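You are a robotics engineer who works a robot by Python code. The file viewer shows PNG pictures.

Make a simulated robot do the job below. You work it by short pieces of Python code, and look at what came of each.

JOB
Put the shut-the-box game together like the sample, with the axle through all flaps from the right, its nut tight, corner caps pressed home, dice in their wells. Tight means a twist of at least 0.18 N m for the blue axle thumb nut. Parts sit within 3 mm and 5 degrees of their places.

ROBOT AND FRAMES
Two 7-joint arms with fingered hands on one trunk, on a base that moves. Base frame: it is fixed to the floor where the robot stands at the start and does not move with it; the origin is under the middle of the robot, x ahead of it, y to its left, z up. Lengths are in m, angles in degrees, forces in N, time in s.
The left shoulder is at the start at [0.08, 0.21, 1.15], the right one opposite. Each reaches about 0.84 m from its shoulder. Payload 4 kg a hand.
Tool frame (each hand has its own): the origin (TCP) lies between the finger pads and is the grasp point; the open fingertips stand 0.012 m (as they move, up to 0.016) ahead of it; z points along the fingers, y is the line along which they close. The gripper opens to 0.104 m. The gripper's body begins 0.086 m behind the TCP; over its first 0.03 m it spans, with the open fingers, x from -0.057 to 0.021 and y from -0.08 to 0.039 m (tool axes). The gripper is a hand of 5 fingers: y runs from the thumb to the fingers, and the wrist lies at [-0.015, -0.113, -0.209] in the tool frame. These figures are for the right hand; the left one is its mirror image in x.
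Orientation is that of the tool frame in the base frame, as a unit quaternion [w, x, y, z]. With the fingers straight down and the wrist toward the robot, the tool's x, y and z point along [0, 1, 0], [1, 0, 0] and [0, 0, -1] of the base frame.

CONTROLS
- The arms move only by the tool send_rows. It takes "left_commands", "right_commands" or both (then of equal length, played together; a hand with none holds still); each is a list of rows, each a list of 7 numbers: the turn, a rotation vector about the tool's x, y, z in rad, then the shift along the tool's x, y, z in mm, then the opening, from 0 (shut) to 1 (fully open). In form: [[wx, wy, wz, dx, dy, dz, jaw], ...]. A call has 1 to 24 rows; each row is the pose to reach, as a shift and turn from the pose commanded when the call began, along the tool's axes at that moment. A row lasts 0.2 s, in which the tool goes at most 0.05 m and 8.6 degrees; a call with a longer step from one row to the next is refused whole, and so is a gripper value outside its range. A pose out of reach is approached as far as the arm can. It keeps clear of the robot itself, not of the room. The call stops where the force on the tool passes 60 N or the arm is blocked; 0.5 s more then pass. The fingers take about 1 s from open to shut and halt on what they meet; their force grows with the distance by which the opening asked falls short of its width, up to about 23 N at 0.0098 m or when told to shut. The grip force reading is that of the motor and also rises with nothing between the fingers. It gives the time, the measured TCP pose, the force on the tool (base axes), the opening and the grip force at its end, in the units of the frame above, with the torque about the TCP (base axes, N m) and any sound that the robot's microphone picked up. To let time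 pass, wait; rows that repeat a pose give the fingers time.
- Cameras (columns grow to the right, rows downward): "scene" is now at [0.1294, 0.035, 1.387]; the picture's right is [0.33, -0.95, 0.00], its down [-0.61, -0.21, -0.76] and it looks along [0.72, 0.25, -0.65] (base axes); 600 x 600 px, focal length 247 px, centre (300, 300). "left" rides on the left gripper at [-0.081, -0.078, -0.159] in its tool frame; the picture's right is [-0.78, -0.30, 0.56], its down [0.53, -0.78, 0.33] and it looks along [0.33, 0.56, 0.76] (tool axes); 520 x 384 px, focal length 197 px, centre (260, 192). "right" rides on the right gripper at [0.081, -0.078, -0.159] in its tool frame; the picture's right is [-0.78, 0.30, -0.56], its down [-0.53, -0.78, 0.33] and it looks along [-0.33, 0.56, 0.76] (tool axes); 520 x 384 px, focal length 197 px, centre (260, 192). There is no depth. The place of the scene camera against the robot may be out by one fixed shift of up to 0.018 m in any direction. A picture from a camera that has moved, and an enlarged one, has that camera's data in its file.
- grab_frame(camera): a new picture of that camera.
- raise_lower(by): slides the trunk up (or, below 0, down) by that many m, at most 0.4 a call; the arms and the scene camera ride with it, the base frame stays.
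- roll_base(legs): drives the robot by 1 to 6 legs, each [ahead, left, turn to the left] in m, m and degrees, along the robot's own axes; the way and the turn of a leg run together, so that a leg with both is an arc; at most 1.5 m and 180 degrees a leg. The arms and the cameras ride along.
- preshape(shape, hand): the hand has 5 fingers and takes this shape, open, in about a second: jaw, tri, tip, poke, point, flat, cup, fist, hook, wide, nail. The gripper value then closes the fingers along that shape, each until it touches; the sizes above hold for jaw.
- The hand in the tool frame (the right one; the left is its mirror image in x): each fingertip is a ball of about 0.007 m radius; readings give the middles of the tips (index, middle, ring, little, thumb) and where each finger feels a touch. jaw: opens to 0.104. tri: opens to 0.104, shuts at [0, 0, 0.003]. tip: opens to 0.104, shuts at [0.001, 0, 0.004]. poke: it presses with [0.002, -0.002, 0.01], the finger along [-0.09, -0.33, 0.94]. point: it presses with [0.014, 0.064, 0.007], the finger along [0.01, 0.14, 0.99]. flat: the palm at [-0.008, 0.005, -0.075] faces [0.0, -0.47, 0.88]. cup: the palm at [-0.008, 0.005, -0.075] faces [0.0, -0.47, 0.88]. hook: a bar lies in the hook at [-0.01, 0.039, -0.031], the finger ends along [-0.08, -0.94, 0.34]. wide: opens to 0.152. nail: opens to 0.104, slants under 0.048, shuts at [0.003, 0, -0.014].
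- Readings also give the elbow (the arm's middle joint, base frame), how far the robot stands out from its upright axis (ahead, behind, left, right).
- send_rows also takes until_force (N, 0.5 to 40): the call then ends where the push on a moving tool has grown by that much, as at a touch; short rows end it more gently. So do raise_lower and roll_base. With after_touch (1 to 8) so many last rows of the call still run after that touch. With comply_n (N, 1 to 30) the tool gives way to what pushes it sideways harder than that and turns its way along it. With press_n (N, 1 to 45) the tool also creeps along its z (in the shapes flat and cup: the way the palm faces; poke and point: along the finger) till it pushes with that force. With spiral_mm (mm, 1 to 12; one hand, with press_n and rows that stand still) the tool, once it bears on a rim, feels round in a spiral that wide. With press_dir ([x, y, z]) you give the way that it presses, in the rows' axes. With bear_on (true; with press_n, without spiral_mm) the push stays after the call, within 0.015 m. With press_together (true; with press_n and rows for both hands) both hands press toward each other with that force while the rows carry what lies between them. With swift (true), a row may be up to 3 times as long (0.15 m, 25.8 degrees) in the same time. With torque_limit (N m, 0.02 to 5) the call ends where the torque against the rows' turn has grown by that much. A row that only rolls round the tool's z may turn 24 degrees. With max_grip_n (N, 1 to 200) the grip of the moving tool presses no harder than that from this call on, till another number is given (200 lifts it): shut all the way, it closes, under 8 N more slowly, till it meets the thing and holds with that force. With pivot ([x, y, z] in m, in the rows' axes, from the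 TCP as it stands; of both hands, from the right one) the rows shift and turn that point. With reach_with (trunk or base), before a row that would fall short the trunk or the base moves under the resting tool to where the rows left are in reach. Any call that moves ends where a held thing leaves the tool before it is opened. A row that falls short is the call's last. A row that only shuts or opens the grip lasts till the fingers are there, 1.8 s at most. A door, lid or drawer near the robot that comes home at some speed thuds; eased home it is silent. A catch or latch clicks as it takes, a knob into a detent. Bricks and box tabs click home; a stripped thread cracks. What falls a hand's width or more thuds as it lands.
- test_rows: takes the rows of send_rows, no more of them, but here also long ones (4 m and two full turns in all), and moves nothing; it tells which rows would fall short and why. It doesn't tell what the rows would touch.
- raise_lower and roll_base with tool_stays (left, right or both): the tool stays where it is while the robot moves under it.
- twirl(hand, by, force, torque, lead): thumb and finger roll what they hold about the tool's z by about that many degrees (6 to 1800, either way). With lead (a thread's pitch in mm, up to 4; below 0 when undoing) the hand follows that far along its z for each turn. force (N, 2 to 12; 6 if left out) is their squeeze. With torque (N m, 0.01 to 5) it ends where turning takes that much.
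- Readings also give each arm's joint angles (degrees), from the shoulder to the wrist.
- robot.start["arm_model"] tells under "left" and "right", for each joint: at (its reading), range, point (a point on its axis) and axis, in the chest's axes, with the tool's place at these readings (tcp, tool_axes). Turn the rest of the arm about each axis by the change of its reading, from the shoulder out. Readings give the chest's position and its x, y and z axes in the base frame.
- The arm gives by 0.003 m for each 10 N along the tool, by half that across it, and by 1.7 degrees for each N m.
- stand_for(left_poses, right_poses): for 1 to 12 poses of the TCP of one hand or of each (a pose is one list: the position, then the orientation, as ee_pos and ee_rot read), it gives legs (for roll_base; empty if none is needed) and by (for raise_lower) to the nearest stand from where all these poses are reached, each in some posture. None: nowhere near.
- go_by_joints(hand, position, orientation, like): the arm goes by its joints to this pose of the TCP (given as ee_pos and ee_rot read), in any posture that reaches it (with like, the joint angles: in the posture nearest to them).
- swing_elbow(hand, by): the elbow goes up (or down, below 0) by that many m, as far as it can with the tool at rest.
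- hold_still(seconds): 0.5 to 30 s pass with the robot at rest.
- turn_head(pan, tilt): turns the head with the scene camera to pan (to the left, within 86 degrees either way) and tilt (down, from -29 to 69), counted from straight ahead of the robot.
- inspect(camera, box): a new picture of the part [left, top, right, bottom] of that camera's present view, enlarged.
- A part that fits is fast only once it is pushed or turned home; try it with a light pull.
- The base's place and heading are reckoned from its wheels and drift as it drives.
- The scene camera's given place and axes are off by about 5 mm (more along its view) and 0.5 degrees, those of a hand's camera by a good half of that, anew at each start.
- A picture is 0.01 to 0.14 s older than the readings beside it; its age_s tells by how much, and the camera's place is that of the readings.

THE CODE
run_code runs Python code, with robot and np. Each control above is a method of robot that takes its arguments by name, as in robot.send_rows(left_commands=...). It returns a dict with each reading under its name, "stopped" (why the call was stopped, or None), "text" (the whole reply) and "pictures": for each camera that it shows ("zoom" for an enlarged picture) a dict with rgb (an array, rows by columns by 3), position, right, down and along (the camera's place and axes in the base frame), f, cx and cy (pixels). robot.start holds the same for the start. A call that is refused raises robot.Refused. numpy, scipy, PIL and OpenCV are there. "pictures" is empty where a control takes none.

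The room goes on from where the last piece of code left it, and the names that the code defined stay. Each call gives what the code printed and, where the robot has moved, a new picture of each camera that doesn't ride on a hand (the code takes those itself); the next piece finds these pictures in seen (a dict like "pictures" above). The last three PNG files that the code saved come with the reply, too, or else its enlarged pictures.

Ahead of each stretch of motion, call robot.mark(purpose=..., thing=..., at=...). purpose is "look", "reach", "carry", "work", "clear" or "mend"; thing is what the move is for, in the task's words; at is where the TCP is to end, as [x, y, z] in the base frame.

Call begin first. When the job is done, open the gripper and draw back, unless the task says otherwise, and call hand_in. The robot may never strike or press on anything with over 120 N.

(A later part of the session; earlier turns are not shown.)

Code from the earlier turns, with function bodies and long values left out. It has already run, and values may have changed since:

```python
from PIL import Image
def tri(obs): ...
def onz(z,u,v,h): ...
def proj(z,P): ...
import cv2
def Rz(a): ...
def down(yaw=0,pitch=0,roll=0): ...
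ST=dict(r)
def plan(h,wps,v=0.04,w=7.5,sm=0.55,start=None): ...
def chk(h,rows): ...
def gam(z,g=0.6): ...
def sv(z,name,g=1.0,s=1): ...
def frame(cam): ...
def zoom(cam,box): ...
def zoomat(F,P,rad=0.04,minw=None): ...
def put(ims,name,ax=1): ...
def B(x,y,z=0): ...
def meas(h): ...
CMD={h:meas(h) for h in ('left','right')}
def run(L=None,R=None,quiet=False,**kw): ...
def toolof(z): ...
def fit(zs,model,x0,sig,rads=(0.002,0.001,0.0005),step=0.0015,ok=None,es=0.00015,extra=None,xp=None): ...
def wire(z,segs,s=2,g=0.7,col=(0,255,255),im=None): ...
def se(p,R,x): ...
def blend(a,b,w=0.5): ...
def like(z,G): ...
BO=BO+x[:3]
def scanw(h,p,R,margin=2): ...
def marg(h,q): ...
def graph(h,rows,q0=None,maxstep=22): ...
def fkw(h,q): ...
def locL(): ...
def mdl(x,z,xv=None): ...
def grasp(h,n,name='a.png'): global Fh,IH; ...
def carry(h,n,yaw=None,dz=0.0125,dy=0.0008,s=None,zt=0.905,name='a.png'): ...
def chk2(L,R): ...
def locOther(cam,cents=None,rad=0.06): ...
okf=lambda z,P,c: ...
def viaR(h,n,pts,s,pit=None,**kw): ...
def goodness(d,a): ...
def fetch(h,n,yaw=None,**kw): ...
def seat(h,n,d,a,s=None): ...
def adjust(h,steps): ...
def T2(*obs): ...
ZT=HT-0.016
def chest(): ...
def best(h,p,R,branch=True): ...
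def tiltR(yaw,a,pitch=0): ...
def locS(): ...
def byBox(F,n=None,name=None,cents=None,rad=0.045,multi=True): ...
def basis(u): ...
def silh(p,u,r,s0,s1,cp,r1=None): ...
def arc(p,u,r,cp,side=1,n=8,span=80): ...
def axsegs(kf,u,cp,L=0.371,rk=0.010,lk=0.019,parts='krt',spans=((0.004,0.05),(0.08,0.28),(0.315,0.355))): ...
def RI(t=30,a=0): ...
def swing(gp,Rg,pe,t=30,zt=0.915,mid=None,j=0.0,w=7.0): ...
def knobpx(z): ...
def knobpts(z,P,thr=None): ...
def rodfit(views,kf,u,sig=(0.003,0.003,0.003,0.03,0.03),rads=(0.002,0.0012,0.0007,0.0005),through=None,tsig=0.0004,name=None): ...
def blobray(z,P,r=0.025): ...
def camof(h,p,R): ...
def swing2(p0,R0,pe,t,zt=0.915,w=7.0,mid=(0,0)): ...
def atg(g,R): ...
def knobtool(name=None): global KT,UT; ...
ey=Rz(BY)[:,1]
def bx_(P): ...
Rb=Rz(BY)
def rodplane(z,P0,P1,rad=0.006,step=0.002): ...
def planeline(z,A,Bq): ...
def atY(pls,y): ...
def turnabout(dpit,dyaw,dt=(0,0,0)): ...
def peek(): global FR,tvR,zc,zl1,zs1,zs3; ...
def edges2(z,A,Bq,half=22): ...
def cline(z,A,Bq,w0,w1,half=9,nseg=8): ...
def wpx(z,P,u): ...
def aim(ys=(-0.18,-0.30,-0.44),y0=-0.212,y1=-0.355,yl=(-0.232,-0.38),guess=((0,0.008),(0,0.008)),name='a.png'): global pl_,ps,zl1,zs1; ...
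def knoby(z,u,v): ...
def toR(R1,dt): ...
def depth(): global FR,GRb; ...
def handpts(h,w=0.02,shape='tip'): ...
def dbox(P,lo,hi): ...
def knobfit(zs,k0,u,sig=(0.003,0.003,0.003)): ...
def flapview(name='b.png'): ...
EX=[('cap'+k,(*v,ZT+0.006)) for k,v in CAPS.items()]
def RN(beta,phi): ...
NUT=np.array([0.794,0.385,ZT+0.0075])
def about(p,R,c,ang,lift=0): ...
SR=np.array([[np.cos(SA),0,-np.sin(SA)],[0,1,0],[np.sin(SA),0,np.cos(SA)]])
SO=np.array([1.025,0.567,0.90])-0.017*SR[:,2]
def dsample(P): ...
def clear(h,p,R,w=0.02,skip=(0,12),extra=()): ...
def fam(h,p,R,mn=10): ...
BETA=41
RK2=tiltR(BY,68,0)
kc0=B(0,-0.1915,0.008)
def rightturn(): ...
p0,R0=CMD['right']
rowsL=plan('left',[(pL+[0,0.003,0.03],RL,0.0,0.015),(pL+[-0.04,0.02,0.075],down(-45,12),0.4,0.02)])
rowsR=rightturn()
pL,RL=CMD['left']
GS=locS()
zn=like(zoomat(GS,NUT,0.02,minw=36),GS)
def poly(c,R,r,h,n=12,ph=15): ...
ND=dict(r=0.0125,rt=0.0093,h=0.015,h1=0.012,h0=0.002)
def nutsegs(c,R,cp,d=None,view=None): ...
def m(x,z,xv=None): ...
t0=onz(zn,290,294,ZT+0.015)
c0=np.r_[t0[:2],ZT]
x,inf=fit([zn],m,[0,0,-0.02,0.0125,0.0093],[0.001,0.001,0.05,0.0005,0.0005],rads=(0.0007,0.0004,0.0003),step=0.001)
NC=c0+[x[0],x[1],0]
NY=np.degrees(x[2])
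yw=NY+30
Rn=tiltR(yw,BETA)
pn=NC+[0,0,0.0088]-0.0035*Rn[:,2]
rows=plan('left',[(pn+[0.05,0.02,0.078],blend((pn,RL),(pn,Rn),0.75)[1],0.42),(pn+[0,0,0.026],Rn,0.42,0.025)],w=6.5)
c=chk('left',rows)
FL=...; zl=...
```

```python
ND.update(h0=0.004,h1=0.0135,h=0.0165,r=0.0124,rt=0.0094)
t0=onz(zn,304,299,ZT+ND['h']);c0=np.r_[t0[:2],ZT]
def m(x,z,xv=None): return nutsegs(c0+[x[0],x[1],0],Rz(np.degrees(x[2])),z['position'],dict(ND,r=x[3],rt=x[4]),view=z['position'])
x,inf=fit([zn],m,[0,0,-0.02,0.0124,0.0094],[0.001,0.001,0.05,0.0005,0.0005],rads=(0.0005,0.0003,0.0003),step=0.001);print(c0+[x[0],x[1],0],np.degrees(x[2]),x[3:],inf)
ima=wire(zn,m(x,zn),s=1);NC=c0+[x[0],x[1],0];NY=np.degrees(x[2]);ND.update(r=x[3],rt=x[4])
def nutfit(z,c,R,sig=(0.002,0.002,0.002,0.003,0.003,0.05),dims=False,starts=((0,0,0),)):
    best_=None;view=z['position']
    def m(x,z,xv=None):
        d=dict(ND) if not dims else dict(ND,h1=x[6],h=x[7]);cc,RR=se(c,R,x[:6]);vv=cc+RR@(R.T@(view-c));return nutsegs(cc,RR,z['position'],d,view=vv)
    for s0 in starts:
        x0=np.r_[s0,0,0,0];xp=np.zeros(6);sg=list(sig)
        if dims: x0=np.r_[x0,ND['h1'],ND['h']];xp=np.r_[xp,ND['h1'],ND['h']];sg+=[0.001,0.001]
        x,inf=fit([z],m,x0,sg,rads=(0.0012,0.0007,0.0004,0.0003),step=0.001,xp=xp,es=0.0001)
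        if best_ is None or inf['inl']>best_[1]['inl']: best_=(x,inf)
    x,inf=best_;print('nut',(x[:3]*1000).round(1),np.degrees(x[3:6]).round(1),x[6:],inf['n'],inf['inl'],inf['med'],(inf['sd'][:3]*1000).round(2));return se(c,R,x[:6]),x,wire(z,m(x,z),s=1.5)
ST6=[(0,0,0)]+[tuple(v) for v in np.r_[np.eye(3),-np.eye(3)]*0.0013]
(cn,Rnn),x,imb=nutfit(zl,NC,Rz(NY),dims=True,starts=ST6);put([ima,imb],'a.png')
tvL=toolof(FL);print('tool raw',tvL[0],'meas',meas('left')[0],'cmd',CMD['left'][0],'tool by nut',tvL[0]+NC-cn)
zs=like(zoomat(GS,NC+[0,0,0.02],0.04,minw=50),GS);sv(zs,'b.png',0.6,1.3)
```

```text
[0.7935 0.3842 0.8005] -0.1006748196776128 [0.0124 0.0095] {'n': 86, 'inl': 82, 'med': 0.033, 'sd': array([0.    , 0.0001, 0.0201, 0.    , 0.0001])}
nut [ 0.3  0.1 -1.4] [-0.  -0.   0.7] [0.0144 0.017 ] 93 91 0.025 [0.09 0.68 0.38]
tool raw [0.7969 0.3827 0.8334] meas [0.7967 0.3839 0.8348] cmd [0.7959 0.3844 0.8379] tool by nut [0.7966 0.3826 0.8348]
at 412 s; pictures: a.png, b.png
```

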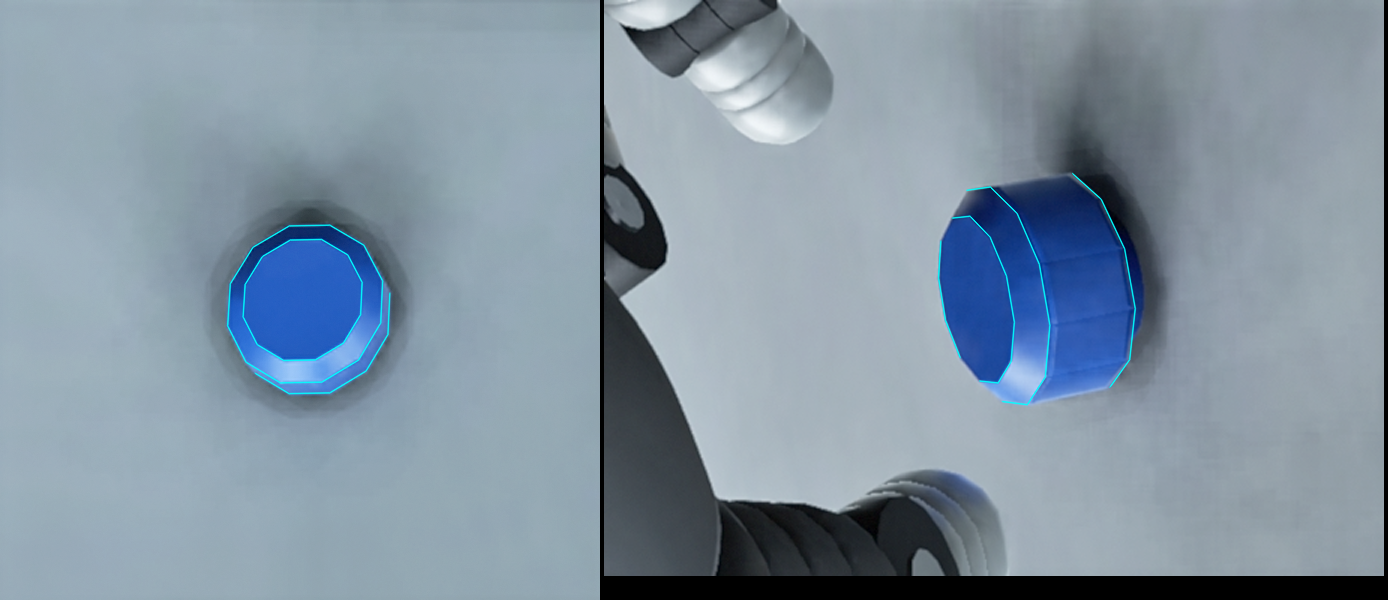

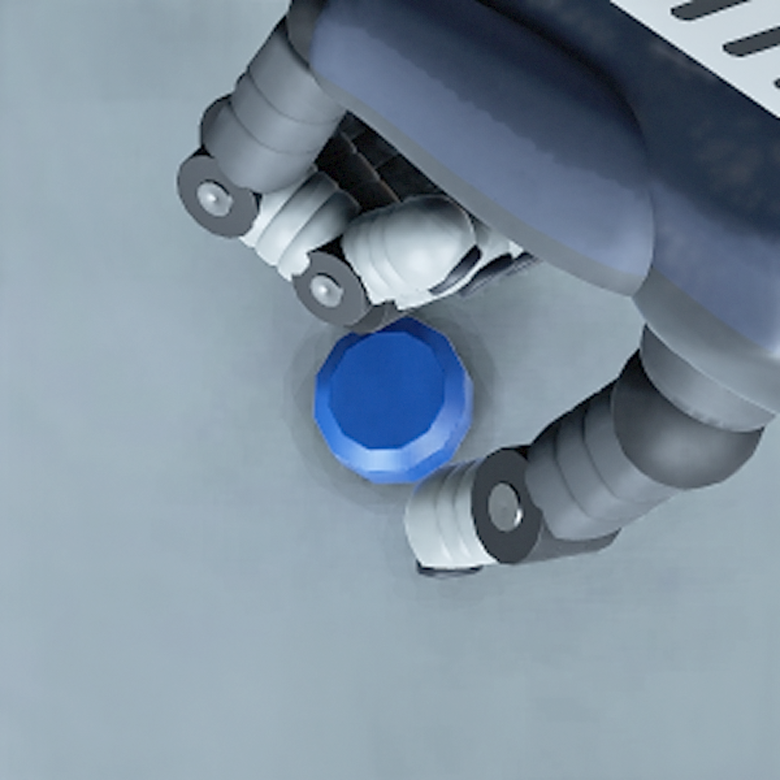

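```python
ND.update(h1=0.0144,h=0.017)
CMD['left']=(tvL[0]+NC-cn,blend(tvL,CMD['left'],0.3)[1]);Rn=tiltR(NY+30,BETA);MID=np.array([0,-0.0005,0.0035]);pn=NC+[0,0,0.0098]-Rn@MID
rows=plan('left',[(pn+[0,0,0.010],Rn,0.38,0.015),(pn,Rn,0.33,0.006)],sm=0.5);c=chk('left',rows);print(c)
r=run(L=rows+rows[-1:])
FL=frame('left');zl=zoomat(FL,NC+[0,0,0.01],0.03);(cn,Rnn),x,imb=nutfit(zl,NC,Rz(NY),starts=ST6);tvL=toolof(FL)
print('band centre in tool',tvL[1].T@(cn+[0,0,0.0098]-tvL[0])*1000,np.array(ST['left_fingertips'])[[0,4]]);Image.fromarray(imb).save('a.png')
```

```text
every row is in reach
left p [0.7945 0.3837 0.812 ] err [-0.6  1.2 -0.9] [-0.01  0.15 -0.1 ] F [0.3, -0.5, -0.1] T [-0.02, 0.0, 0.02] w 0.0328 g 0.0 q [ -19   66 -125   85   74 -108  135]
   None ['clock: 413.1', "left joints allow a turn about the tool's z of: [270.0, -60.0]"]
nut [1.2 0.2 0.4] [ 0.  -0.   0.4] [] 79 68 0.066 [0.08 0.58 0.21]
band centre in tool [-0.1733 -0.7853  2.785 ] [[ 0.0003  0.0239  0.0043]
 [ 0.0001 -0.0243  0.0043]]
at 413 s; pictures: scene, a.png
```

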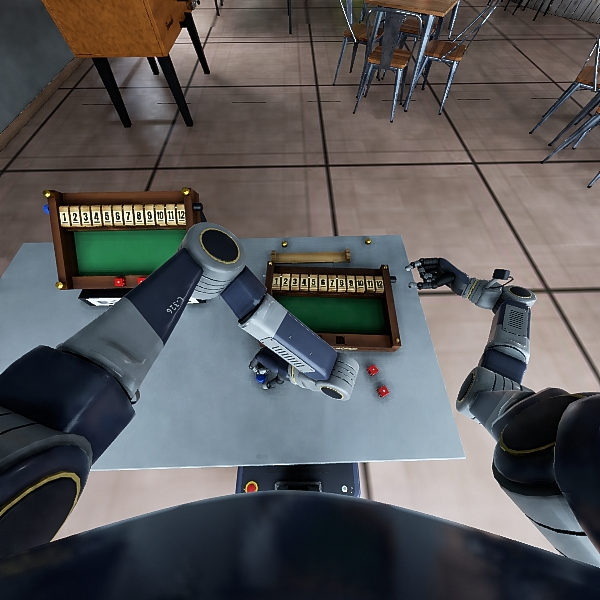

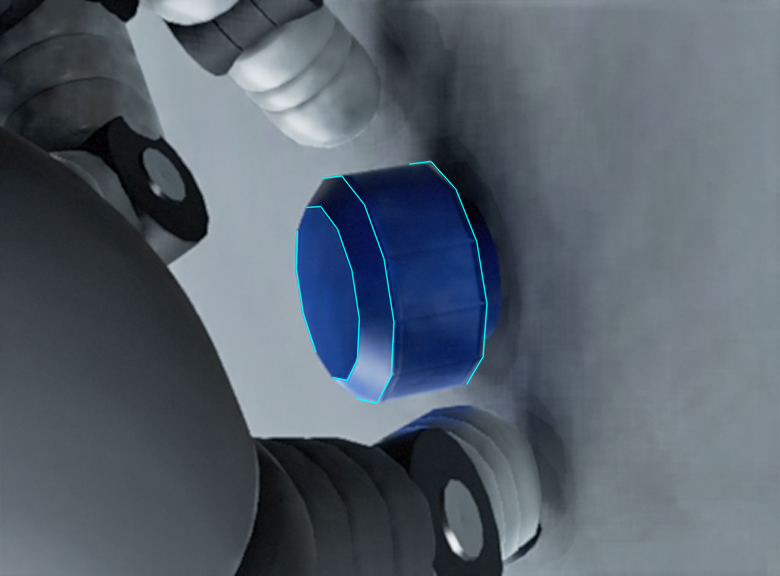

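```python
r=run(L=[(pn,Rn,0.28),(pn,Rn,0.0)],max_grip_n=7)
FL=frame('left');zl=zoomat(FL,NC+[0,0,0.01],0.03);(cn,Rnn),x,imb=nutfit(zl,cn,Rnn,starts=ST6,sig=(0.002,0.002,0.001,0.01,0.01,0.1));tvL=toolof(FL)
NIH=(tvL[1].T@(cn-tvL[0]),tvL[1].T@Rnn);print('band centre in tool',(NIH[0]+0.0098*NIH[1][:,2])*1000,'axis',NIH[1][:,2],np.array(ST['left_fingertips'])[[0,4]]);Image.fromarray(imb).save('a.png')
PHI=-18;Rp=RN(BETA,PHI);print('axis at place',Rb.T@Rp@NIH[1][:,2])
pp=B(0,0.18+0.012+0.010,0.008)-Rp@NIH[0]
def nutpath(z1=0.075,f1=0.2):
    return plan('left',[(pn+[0,0,0.03],Rn,0.,0.015),(pn+[0.04,0.03,z1],blend((pn,Rn),(pn,Rp),f1)[1],0.),(np.array([0.99,0.44,0.905]),blend((pn,Rn),(pn,Rp),0.8)[1],0.),(pp+[-0.008,0.012,0.03],Rp,0.,0.03),(pp,Rp,0.,0.012)],w=7)
rows=nutpath();g=graph('left',rows,np.array(ST['left_joint angles']))
print(len(rows),[min(clear('left',p_,R_,0.026,skip=(),extra=EX).values(),default=30) for p_,R_,_ in rows],chk('left',rows)[:110],None if g is None else (round(g[0]),g[1][-1].round(0).astype(int).tolist()),clear('left',pp,Rp,0.026,extra=EX))
```

```text
left p [0.7946 0.3836 0.8122] err [-0.5  1.1 -0.7] [-0.14  0.05  0.06] F [0.0, 0.3, -0.9] T [-0.01, -0.02, -0.01] w 0.0193 g 7.0 q [ -19   66 -125   85   74 -108  135]
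   None ['clock: 414.2', 'left_mean force: [0.05, -0.22, 0.48]', 'left_touch: [[0.0007, 0.0137, 0.0041], -, -, -, [0.0001, -0.0098, 0.0033]]', 'right_mean force: [-0.24, 0.0, -0.1]', "left joints allow a turn about the tool's z of: [270.0, -60.0]"]
nut [2.4 0.1 0.6] [0.1 0.1 0.4] [] 59 52 0.063 [0.14 0.84 0.29]
band centre in tool [-0.6462  1.2401  1.7713] axis [ 0.6542 -0.0038 -0.7563] [[ 0.0003  0.0182  0.0034]
 [ 0.0002 -0.016   0.003 ]]
axis at place [-0.0028  1.      0.0035]
20 [12, 20, 19, 26, 30, 30, 30, 30, 30, 30, 30, 30, 30, 30, 21, 13, 4, 0, 2, 1] every row is in reach (14, [53, 40, -77, 68, 80, -52, 18]) {'table': 25, 'sample': 1}
at 414 s; pictures: scene, a.png
```

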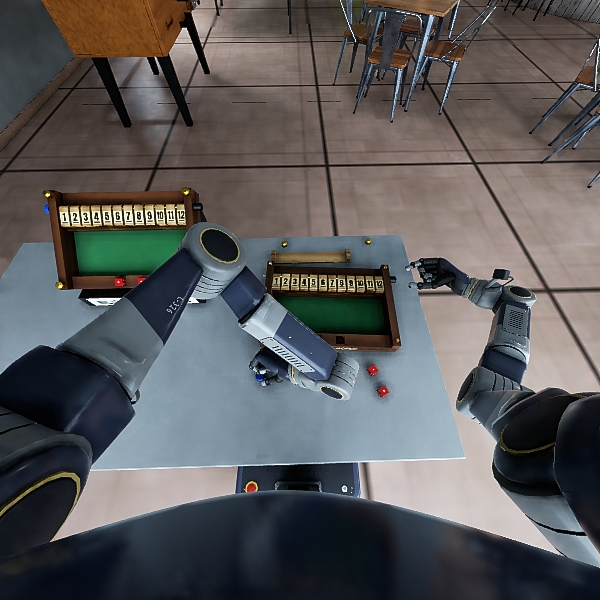

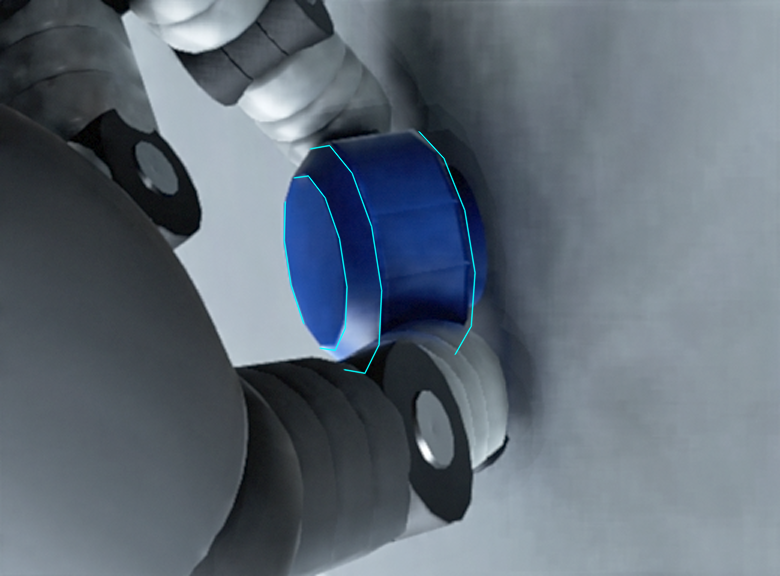

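```python
for phi in range(-45,41,8):
    o=[]
    for be in (41,46):
        R=RN(be,phi);p=B(0,0.198,0.008)-R@NIH[0];H=handpts('left',0.026);P=p+H[:,:3]@R.T;d=dsample(P)-H[:,3];b=best('left',p,R,True);o.append((be,round(d.min()*1000),int(d.argmin()),clear('left',p,R,0.026,extra=EX),None if b is None else b[0]))
    print(phi,o)
zs=like(zoom('scene',[150,175,270,295]),GS)
def boxw(lo,hi):
    C=np.array([[x,y,z] for x in (lo[0],hi[0]) for y in (lo[1],hi[1]) for z in (lo[2],hi[2])])@SR.T+SO
    return [(C[i],C[j]) for i in range(8) for j in range(i) if bin(i^j).count('1')==1]
SG=boxw((-0.012,-0.012,-0.055),(0.242,0.36,0))+boxw((-0.009,-0.009,0),(0.009,0.009,0.017))
zl2=zoomat(FL,SO,0.12);put([wire(zs,SG,s=1.2),wire(zl2,SG,s=1.6)],'a.png')
```

```text
-45 [(41, -10, 17, {'table': 13, 'box': 26, 'sample': -10}, 46), (46, -3, 17, {'table': 14, 'box': 26, 'sample': -3}, 45)]
-37 [(41, -1, 17, {'table': 17, 'box': 26, 'sample': -1}, 54), (46, 7, 17, {'table': 18, 'box': 26, 'sample': 7}, 54)]
-29 [(41, 4, 16, {'table': 21, 'box': 26, 'sample': 4}, 60), (46, 12, 16, {'table': 22, 'box': 26, 'sample': 12}, 60)]
-21 [(41, 5, 16, {'table': 25, 'box': 26, 'sample': 5}, 57), (46, 13, 11, {'table': 27, 'box': 26, 'sample': 13}, 57)]
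-13 [(41, 6, 16, {'table': 25, 'box': 26, 'sample': 6}, 56), (46, 13, 11, {'box': 26, 'sample': 13}, 57)]
-5 [(41, 2, 17, {'table': 26, 'box': 26, 'sample': 2}, 58), (46, 12, 11, {'box': 26, 'sample': 12}, 57)]
3 [(41, -1, 17, {'table': 27, 'box': 26, 'sample': -1}, 58), (46, 12, 11, {'box': 26, 'sample': 12}, 60)]
11 [(41, -4, 17, {'table': 27, 'box': 26, 'sample': -4}, 60), (46, 10, 17, {'box': 26, 'sample': 10}, 61)]
19 [(41, -2, 17, {'table': 24, 'box': 26, 'sample': -2, 'capA': 29}, 64), (46, 9, 17, {'table': 26, 'box': 26, 'sample': 9}, 64)]
27 [(41, 3, 16, {'table': 19, 'box': 27, 'sample': 3, 'capA': 27}, 62), (46, 11, 11, {'table': 21, 'box': 27, 'sample': 11}, 66)]
35 [(41, 6, 16, {'table': 15, 'box': 28, 'sample': 6, 'capA': 25}, 61), (46, 13, 16, {'table': 16, 'box': 27, 'sample': 13, 'capA': 27}, 66)]
at 414 s; pictures: a.png
```

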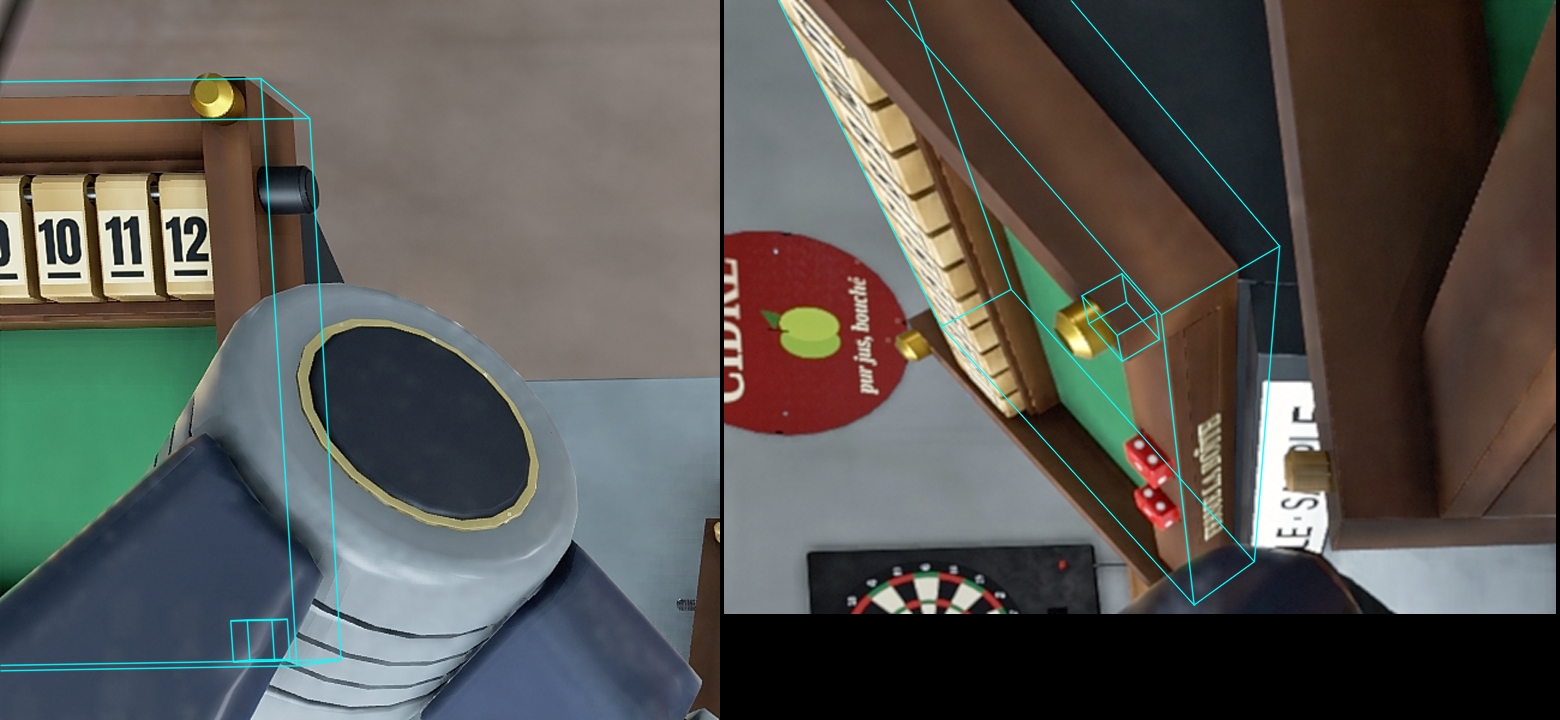

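```python
FR=frame('right');sv(FR,'a.png',0.8,1.5)
zr_=zoomat(FR,SO+[0.06,0,0.02],0.13)
ims=[wire(zl2,SG,s=1.6)]
if zr_ is not None: ims.append(wire(zr_,SG,s=1.6))
put(ims,'b.png');Image.fromarray(cv2.resize(GS['rgb'][170:310,140:280],None,fx=6,fy=6,interpolation=cv2.INTER_CUBIC)).save('c.png')
```

```text
at 414 s; pictures: a.png, b.png, c.png
```

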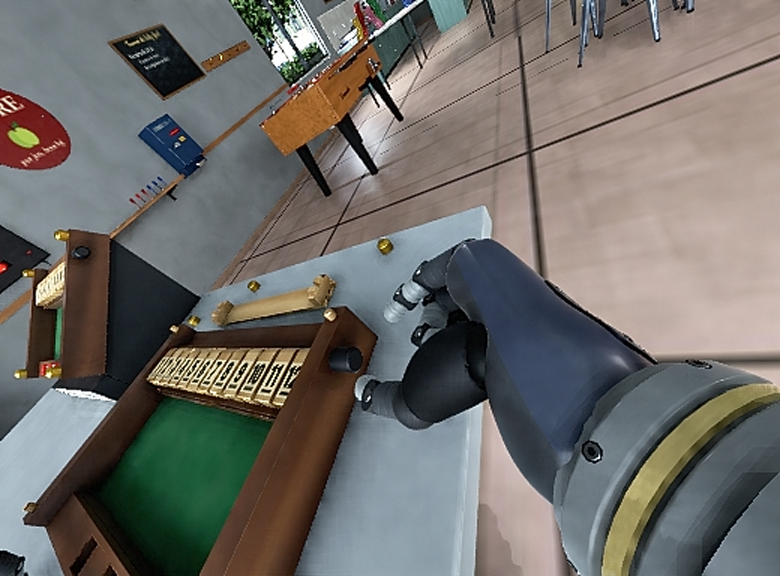

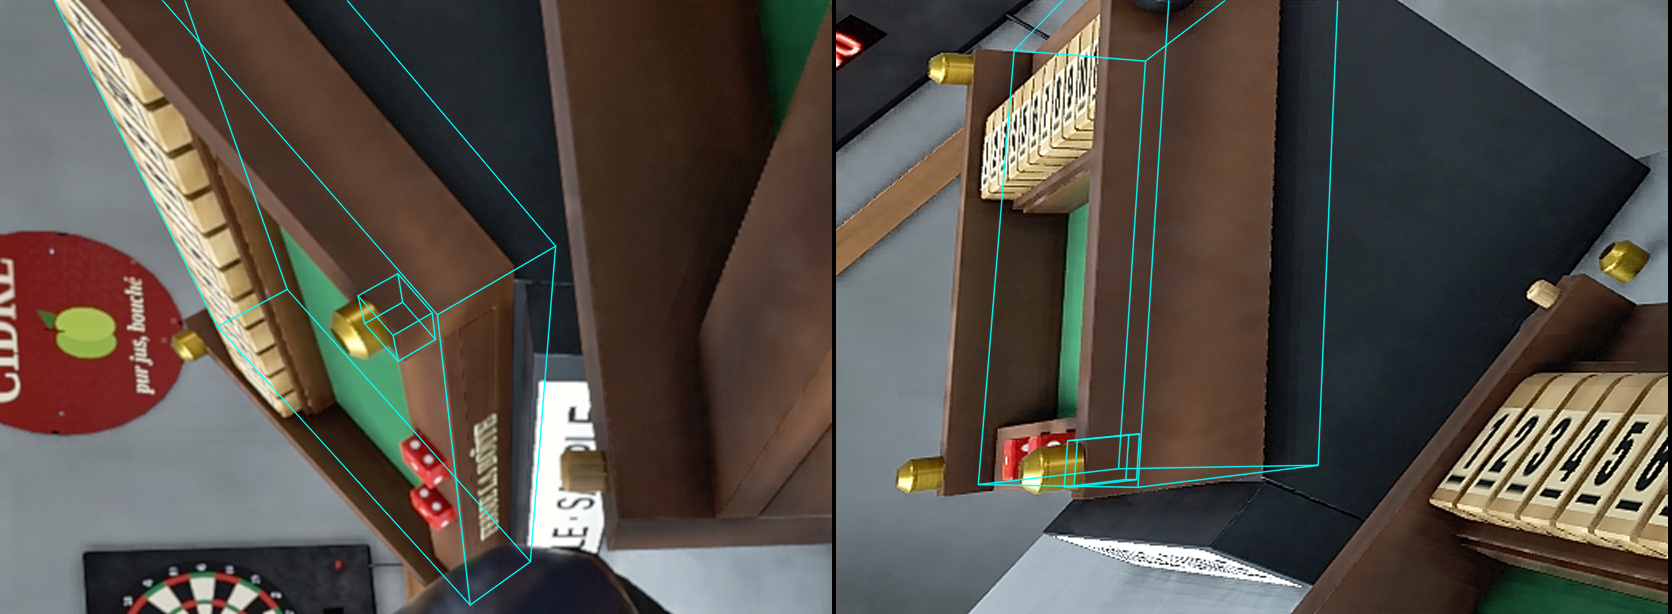

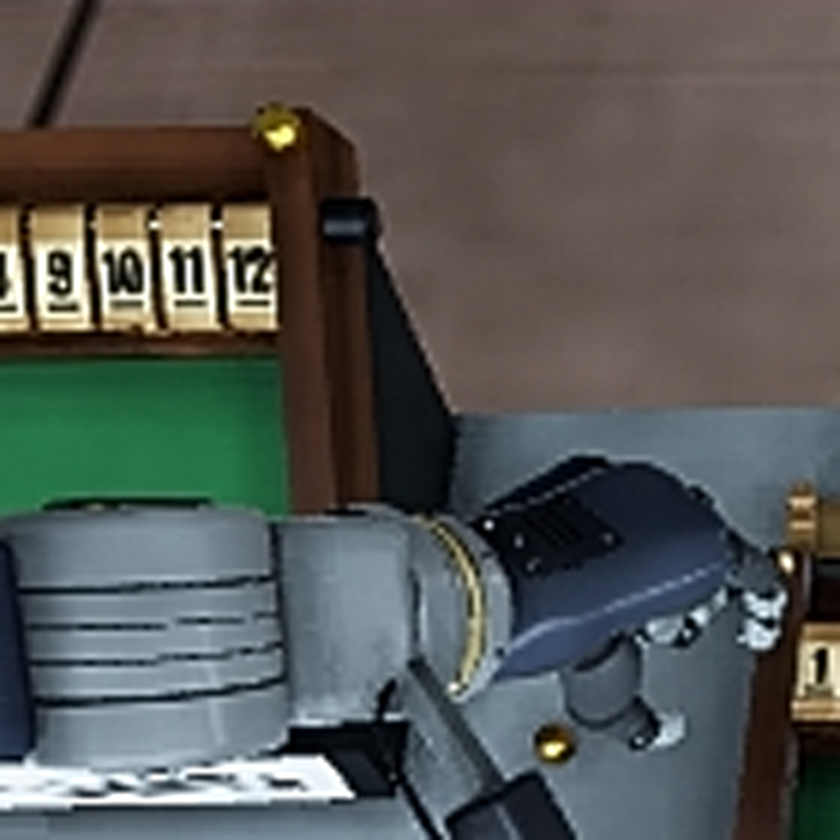

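```python
P1,e=tri([(zl2,340/1.6,333/1.6),(zr_,(1021-836)/1.6,469/1.6)]);print('front-right cap top',P1,e)
P2,e=tri([(zl2,514/1.6,264/1.6),(zr_,(1264-836)/1.6,478/1.6)]);print('bottom corner',P2,e)
P3,e=tri([(zl2,174/1.6,344/1.6),(zr_,(928-836)/1.6,69/1.6)]);print('rear-left cap top',P3,e)
P4,e=tri([(zs,212/1.2,95/1.2),(FR,57/1.5,236/1.5)]);print('rear-right cap top',P4,e)
P5,e=tri([(zl2,534/1.6,355/1.6),(zr_,(1043-836)/1.6,534/1.6)]);print('label top corner',P5,e)
Fs=like(zoom('scene',[390,230,550,390]),GS);im=gam(Fs,0.7).copy()
p,R=meas('right');H=handpts('right',0.041)
for h_ in H:
    P=p+R@h_[:3];c=proj(Fs,P);rr=h_[3]*Fs['f']/((P-Fs['position'])@Fs['along']);cv2.circle(im,tuple(int(v) for v in c),int(rr),(0,255,255),1)
Fs2=like(zoom('scene',[230,300,380,450]),GS);im2=gam(Fs2,0.7).copy();p,R=meas('left');H=handpts('left',0.024)
for h_ in H:
    P=p+R@h_[:3];c=proj(Fs2,P);rr=h_[3]*Fs2['f']/((P-Fs2['position'])@Fs2['along']);cv2.circle(im2,tuple(int(v) for v in c),int(rr),(0,255,255),1)
put([im,im2],'a.png')
```

```text
front-right cap top [1.017  0.5568 0.9119] [0.1, 0.1]
bottom corner [1.0429 0.5481 0.8495] [1.2, 1.2]
rear-left cap top [1.1938 0.8809 1.0387] [0.0, 0.0]
rear-right cap top [1.2028 0.5641 1.0376] [1.5, 1.5]
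label top corner [1.0019 0.547  0.8703] [22.7, 22.7]
at 414 s; pictures: a.png
```

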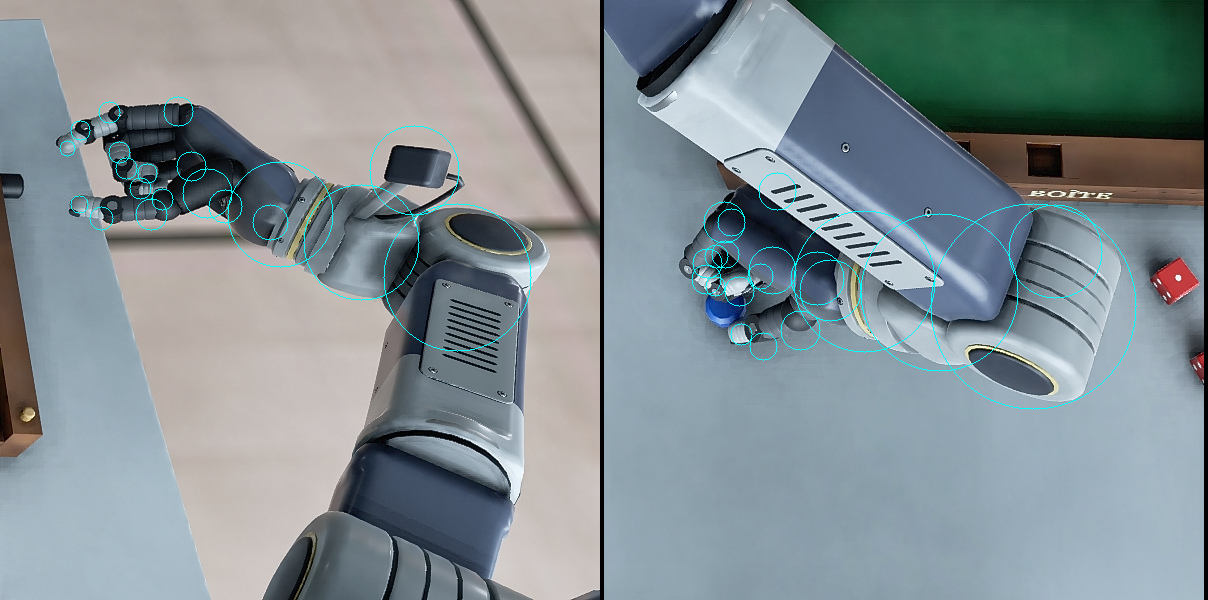

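```python
SO=np.array([1.017,0.557,0.912])-0.017*SR[:,2]
def dsample(P):
    Q=(P-SO)@SR
    return np.min([dbox(Q,(-0.011,-0.010,-0.053),(0.242,0.36,0.0)),dbox(Q,(-0.008,-0.008,0),(0.008,0.008,0.016)),dbox(Q,(0.221,-0.009,0),(0.239,0.009,0.017)),dbox(Q,(0.186,-0.033,-0.025),(0.208,0,-0.003)),dbox(P,(0.985,0.548,0.8),(1.25,0.9,0.85))],0)
_hp=handpts
def handpts(h,w=0.02,shape='tip'):
    P=_hp(h,w);P[16,3]=0.034;P[17,3]=0.037;P[13,1]+=0.004;P[14,1]+=0.004;return P
for phi in (-30,-15,0,15,30,45):
    o=[]
    for be in (41,50,55,60,65):
        R=RN(be,phi);p=B(0,0.184+0.0098,0.008)-R@MID;H=handpts('left',0.026);P=p+H[:,:3]@R.T;d=dsample(P)-H[:,3];o.append((be,round(d.min()*1000),int(d.argmin())))
    print(phi,o,clear('left',p,R,0.026,extra=EX),best('left',p,RN(55,phi),True))
```

```text
-30 [(41, -3, 17), (50, 15, 17), (55, 26, 17), (60, 37, 17), (65, 47, 11)] {'table': 23, 'box': 9, 'peg': 15} (57, array([ 39,  59, -90,  63,  86, -56,  35]))
-15 [(41, 6, 17), (50, 23, 11), (55, 29, 11), (60, 37, 11), (65, 46, 11)] {'box': 9, 'peg': 15} (59, array([ 48,  41, -77,  75,  61, -55,  29]))
0 [(41, -7, 17), (50, 18, 17), (55, 29, 11), (60, 37, 11), (65, 47, 11)] {'box': 9, 'peg': 15} (60, array([ 47,  19, -54,  82,  46, -54,   7]))
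15 [(41, -8, 17), (50, 13, 17), (55, 27, 17), (60, 36, 11), (65, 45, 11)] {'box': 10, 'peg': 15} (63, array([ 40,   6, -37,  84,  52, -45, -19]))
30 [(41, 2, 17), (50, 21, 11), (55, 27, 11), (60, 35, 11), (65, 44, 11)] {'table': 25, 'box': 11, 'peg': 16} (26, array([  81,   29, -109,   81,  126,   -9,  -69]))
45 [(41, -12, 17), (50, 12, 17), (55, 26, 17), (60, 39, 11), (65, 49, 11)] {'table': 17, 'box': 11, 'peg': 21} (17, array([  75,   35, -119,   73, -145,  -28, -155]))
at 414 s; pictures: none, as the robot has not moved
```

```python
GRb=byBox(FR,cents=[(0.0,-0.15,0.015),(-0.02,-0.05,0.01),(-0.02,0.1,0.01),(-0.13,-0.16,0.02)],rad=0.05);tv=toolof(GRb);print(tv[0],toolof(FR)[0],meas('right')[0],CMD['right'][0])
zk=like(zoomat(GRb,B(0,-0.19,0.008),0.03),GRb)
k1,im1=knobfit([zk],B(0,-0.18,0.008),ey,sig=(0.001,0.001,0.001));print(bx_(k1));put(im1,'a.png')
BE2=45;PHI=-15;Rp=RN(BE2,PHI);NIH=(NIH[0]+[0.0005,0.0006,0.0012],NIH[1])
def nutat(y,dx=0,dz=0,R=None): R=Rp if R is None else R;return B(dx,y,0.008+dz)+0.0098*ey-R@(NIH[0]+0.0098*NIH[1][:,2])
ph=nutat(0.187,0,0.036)
rowsL=plan('left',[(pn+[0,0,0.03],Rn,0.,0.015),(pn+[0.04,0.02,0.075],blend((pn,Rn),(pn,Rp),0.2)[1],0.),(np.array([0.985,0.405,0.915]),blend((pn,Rn),(pn,Rp),0.8)[1],0.),(ph+[-0.015,0,0.015],Rp,0.,0.03),(ph,Rp,0.,0.012)],w=7)
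print(len(rowsL),[min(clear('left',p_,R_,0.026,skip=(),extra=EX).values(),default=30) for p_,R_,_ in rowsL],chk('left',rowsL)[:110])
print([clear('left',nutat(0.184,0,dz),Rp,0.026,extra=EX) for dz in (0.03,0.015,0)])
```

```text
by box right [ 2.4  2.1 -1.7] [0.28 0.04 0.22] 1933 1334 0.114
[ 1.0621 -0.0354  0.8538] [ 1.0602 -0.0385  0.8549] [ 1.059  -0.0384  0.8548] [ 1.0584 -0.038   0.857 ]
knob [ 0.2  0.4 -0.1] 53 45 0.047 [0.28 0.61 0.5 ]
[ 0.0002 -0.1796  0.0079]
18 [12, 19, 19, 25, 30, 30, 30, 30, 30, 30, 30, 30, 30, 30, 30, 25, 19, 17] every row is in reach
[{'box': 18, 'sample': 19, 'peg': 20}, {'box': 12, 'sample': 17, 'peg': 18}, {'box': 12, 'sample': 16, 'peg': 18}]
at 414 s; pictures: scene, a.png
```

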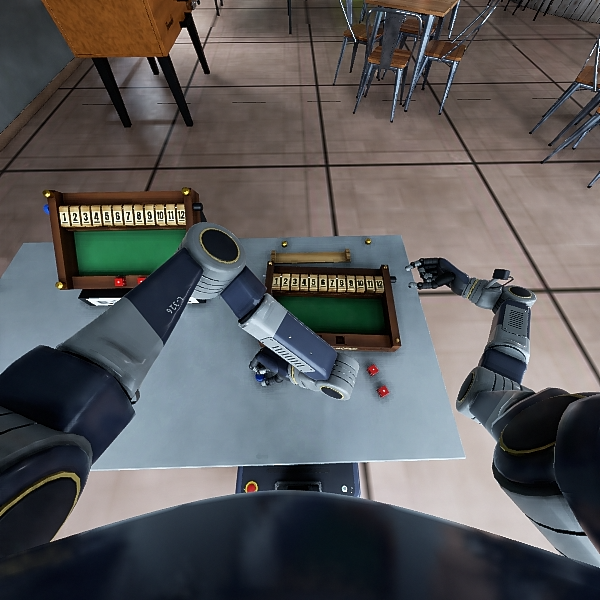

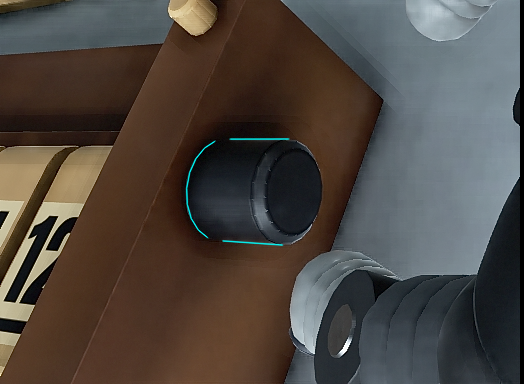

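```python
CMD['right']=(np.array([1.0612,-0.0368,0.8543]),CMD['right'][1])
MIDR=np.array([0,0.0003,0.0037]);pk2=B(0,-0.1925,0.008)-RK2@MIDR
rr=plan('right',[(pk2-0.008*RK2[:,2],RK2,0.33,0.012)])
rowsR=[(*CMD['right'],0.4)]*(len(rowsL)-len(rr))+rr
c=chk2(rowsL,rowsR);print(c[0])
if 'every' in c[0]:
    robot.mark(purpose='carry',thing='blue thumb nut',at=[float(v) for v in nutat(0.18)])
    r=run(L=rowsL+rowsL[-1:],R=rowsR,max_grip_n=7)
    FL=frame('left');sv(FL,'a.png',0.8,1.5);FR=frame('right')
    zsk=like(zoom('scene',[380,258,425,303]),GS);zk=zoomat(FR,B(0,-0.19,0.008),0.03);zsl=like(zoom('scene',[235,250,285,300]),GS);put([gam(zsk,0.6),gam(zk,0.6),gam(zsl,0.6)],'b.png')
```

```text
every row is in reach
left p [1.0821 0.4002 0.8758] err [ 1.3  1.9 -0.8] [-0.14 -0.04  0.17] F [0.1, 0.3, 0.5] T [-0.01, 0.03, 0.0] w 0.0193 g 6.3 q [  33   93 -146   79   48   17  121]
right p [ 1.0566 -0.0042  0.8446] err [-3.4 -0.6  2. ] [-0.32  0.19 -0.49] F [0.5, -0.9, -0.1] T [0.01, -0.01, -0.01] w 0.0347 g 0.1 q [ 53  29 -23  45  86 -80 -29]
   None ['clock: 418.9', 'left_touch: [[0.0002, 0.0123, 0.0042], -, -, -, [0.0006, -0.0108, 0.0029]]', "left joints allow a turn about the tool's z of: [90.0, 0.0]", "right joints allow a turn about the tool's z of: [130.0, -30.0]"]
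at 419 s; pictures: scene, a.png, b.png
```

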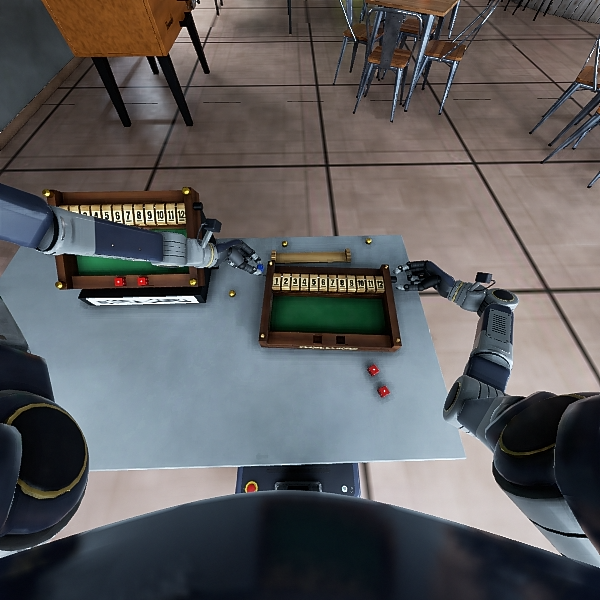

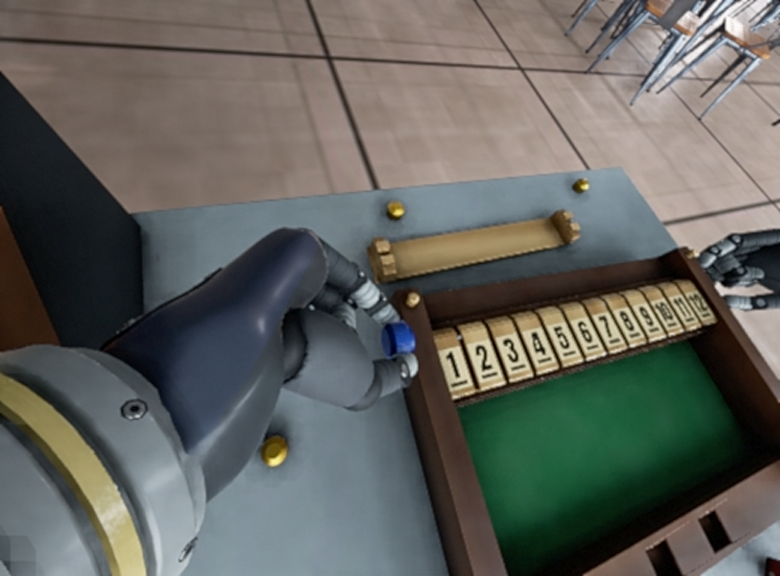

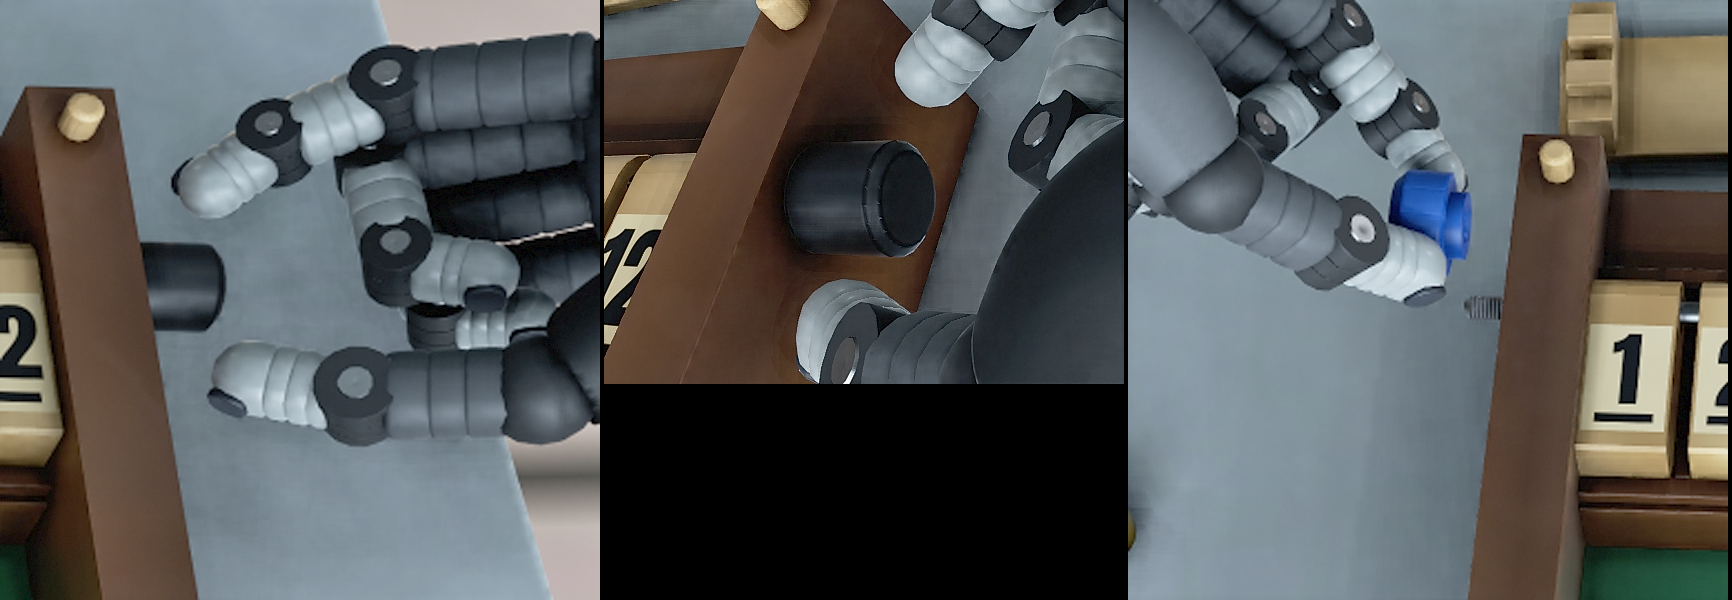

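```python
GS=locS();zsk=like(zsk,GS);zsl=like(zsl,GS)
GRb=byBox(FR,cents=[(0.0,-0.15,0.015),(-0.02,-0.05,0.01),(-0.02,0.1,0.01),(-0.13,-0.16,0.02)],rad=0.05);tv=toolof(GRb);tr=toolof(FR);print(tv[0],tr[0],meas('right')[0],CMD['right'][0])
k2,im2=knobfit([zk],B(0,-0.18,0.008)+tr[0]-tv[0],ey);ft=np.array(ST['right_fingertips'])[[0,4]]
print('target in tool, by knob',tr[1].T@(k2-0.0125*ey-tr[0])*1000,' by box',tv[1].T@(B(0,-0.1925,0.008)-tv[0])*1000,'tips',ft)
print('tips in scene by box',proj(zsk,tv[0]+ft@tv[1].T).round(0),'by knob',proj(zsk,tr[0]+B(0,-0.18,0.008)-k2+ft@tr[1].T).round(0))
GL=byBox(FL,cents=[(-0.018,0.12,0.01),(-0.018,0.02,0.01),(-0.018,-0.1,0),(-0.1,0.16,0.02)],rad=0.05);tvL=toolof(GL);print(tvL[0],CMD['left'][0])
def nutfit2(zs,c,R,sig=(0.002,0.002,0.002,0.05,0.05,0.05),ok=None,starts=((0,0,0),)):
    best_=None
    def m(x,z,xv=None):
        cc,RR=se(c,R,x);vv=cc+RR@(R.T@(z['position']-c));S=nutsegs(cc,RR,z['position'],view=vv);ax=RR[:,2]
        return S+silh(cc,ax,0.0122,0.0045,0.0138,z['position'])
    for s0 in starts:
        x,inf=fit(zs,m,np.r_[s0,0,0,0],sig,rads=(0.0012,0.0007,0.0004,0.0003),step=0.001,xp=np.zeros(6),es=0.0001,ok=ok)
        if best_ is None or inf['inl']>best_[1]['inl']: best_=(x,inf)
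    x,inf=best_;print('nut',(x[:3]*1000).round(1),np.degrees(x[3:6]).round(1),inf['n'],inf['inl'],inf['med'],(inf['sd']*[1e3,1e3,1e3,57,57,57]).round(2));return se(c,R,x),[wire(z,m(x,z),s=1.5) for z in zs]
def isblue(z,P,c):
    v=z['rgb'][max(0,int(c[1])-4):int(c[1])+5,max(0,int(c[0])-4):int(c[0])+5].reshape(-1,3).astype(float);return np.mean(v[:,2]>1.8*v[:,0]+10)>0.2
def nutlook(name='a.png'):
    global FL,GL,tvL,NIH,zsl,cn,Rnn
    FL=frame('left');GL=byBox(FL,cents=[(-0.018,0.12,0.01),(-0.018,0.02,0.01),(-0.018,-0.1,0),(-0.1,0.16,0.02)],rad=0.05);tvL=toolof(GL)
    c,R=tvL[0]+tvL[1]@NIH[0],tvL[1]@NIH[1];zl=like(zoomat(GL,c+0.008*R[:,2],0.03),GL);zsl=like(zoom('scene',[240,255,280,295]),GS)
    (cn,Rnn),ims=nutfit2([zl,zsl],c,R,ok=isblue,starts=ST6);put(ims,name);NIH=(tvL[1].T@(cn-tvL[0]),tvL[1].T@Rnn)
    print('underside (box mm)',(bx_(cn)*1000).round(2),'axis',(Rb.T@Rnn[:,2]).round(3),'in hand',((NIH[0]+0.0098*NIH[1][:,2])*1000).round(1))
nutlook()
P=onz(zsl,*proj(zsl,B(0,0.19,0.008)),BO[2]+0.008);print(proj(zsl,B(0,0.192,0.008))*1.5)
```

```text
by box scene [-0.1 -1.3  0.1] [0.1  0.02 0.03] 1621 1193 0.072
by box right [ 0.5 -1.   0.4] [ 0.02  0.01 -0.06] 1688 1064 0.131
[ 1.0585 -0.0052  0.846 ] [ 1.058  -0.0042  0.8455] [ 1.0566 -0.0042  0.8446] [ 1.06   -0.0036  0.8426]
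knob [-0.2  0.2 -0.2] 52 42 0.053 [0.48 0.81 0.78]
target in tool, by knob [-2.4895  1.365  14.8689]  by box [-2.3893  1.5165 14.6192] tips [[ 0.0001  0.0242  0.0033]
 [ 0.0004 -0.0253  0.0026]]
tips in scene by box [[217. 184.]
 [253. 374.]] by knob [[218. 183.]
 [254. 373.]]
by box left [ 1.6 -1.6  1.1] [0.21 0.42 0.  ] 706 454 0.14
[1.0822 0.3989 0.8773] [1.0808 0.3983 0.8766]
by box left [ 1.6 -1.6  1.1] [0.21 0.44 0.01] 718 461 0.139
nut [-0.5 -0.1  1.1] [-1.6  2.1 -0.8] 83 80 0.031 [0.09 0.04 0.17 0.27 1.54 0.29]
underside (box mm) [  0.82 187.68  45.06] axis [0.03  0.999 0.038] in hand [-0.7  1.3  2.5]
[516.8789 462.9638]
at 419 s; pictures: a.png
```

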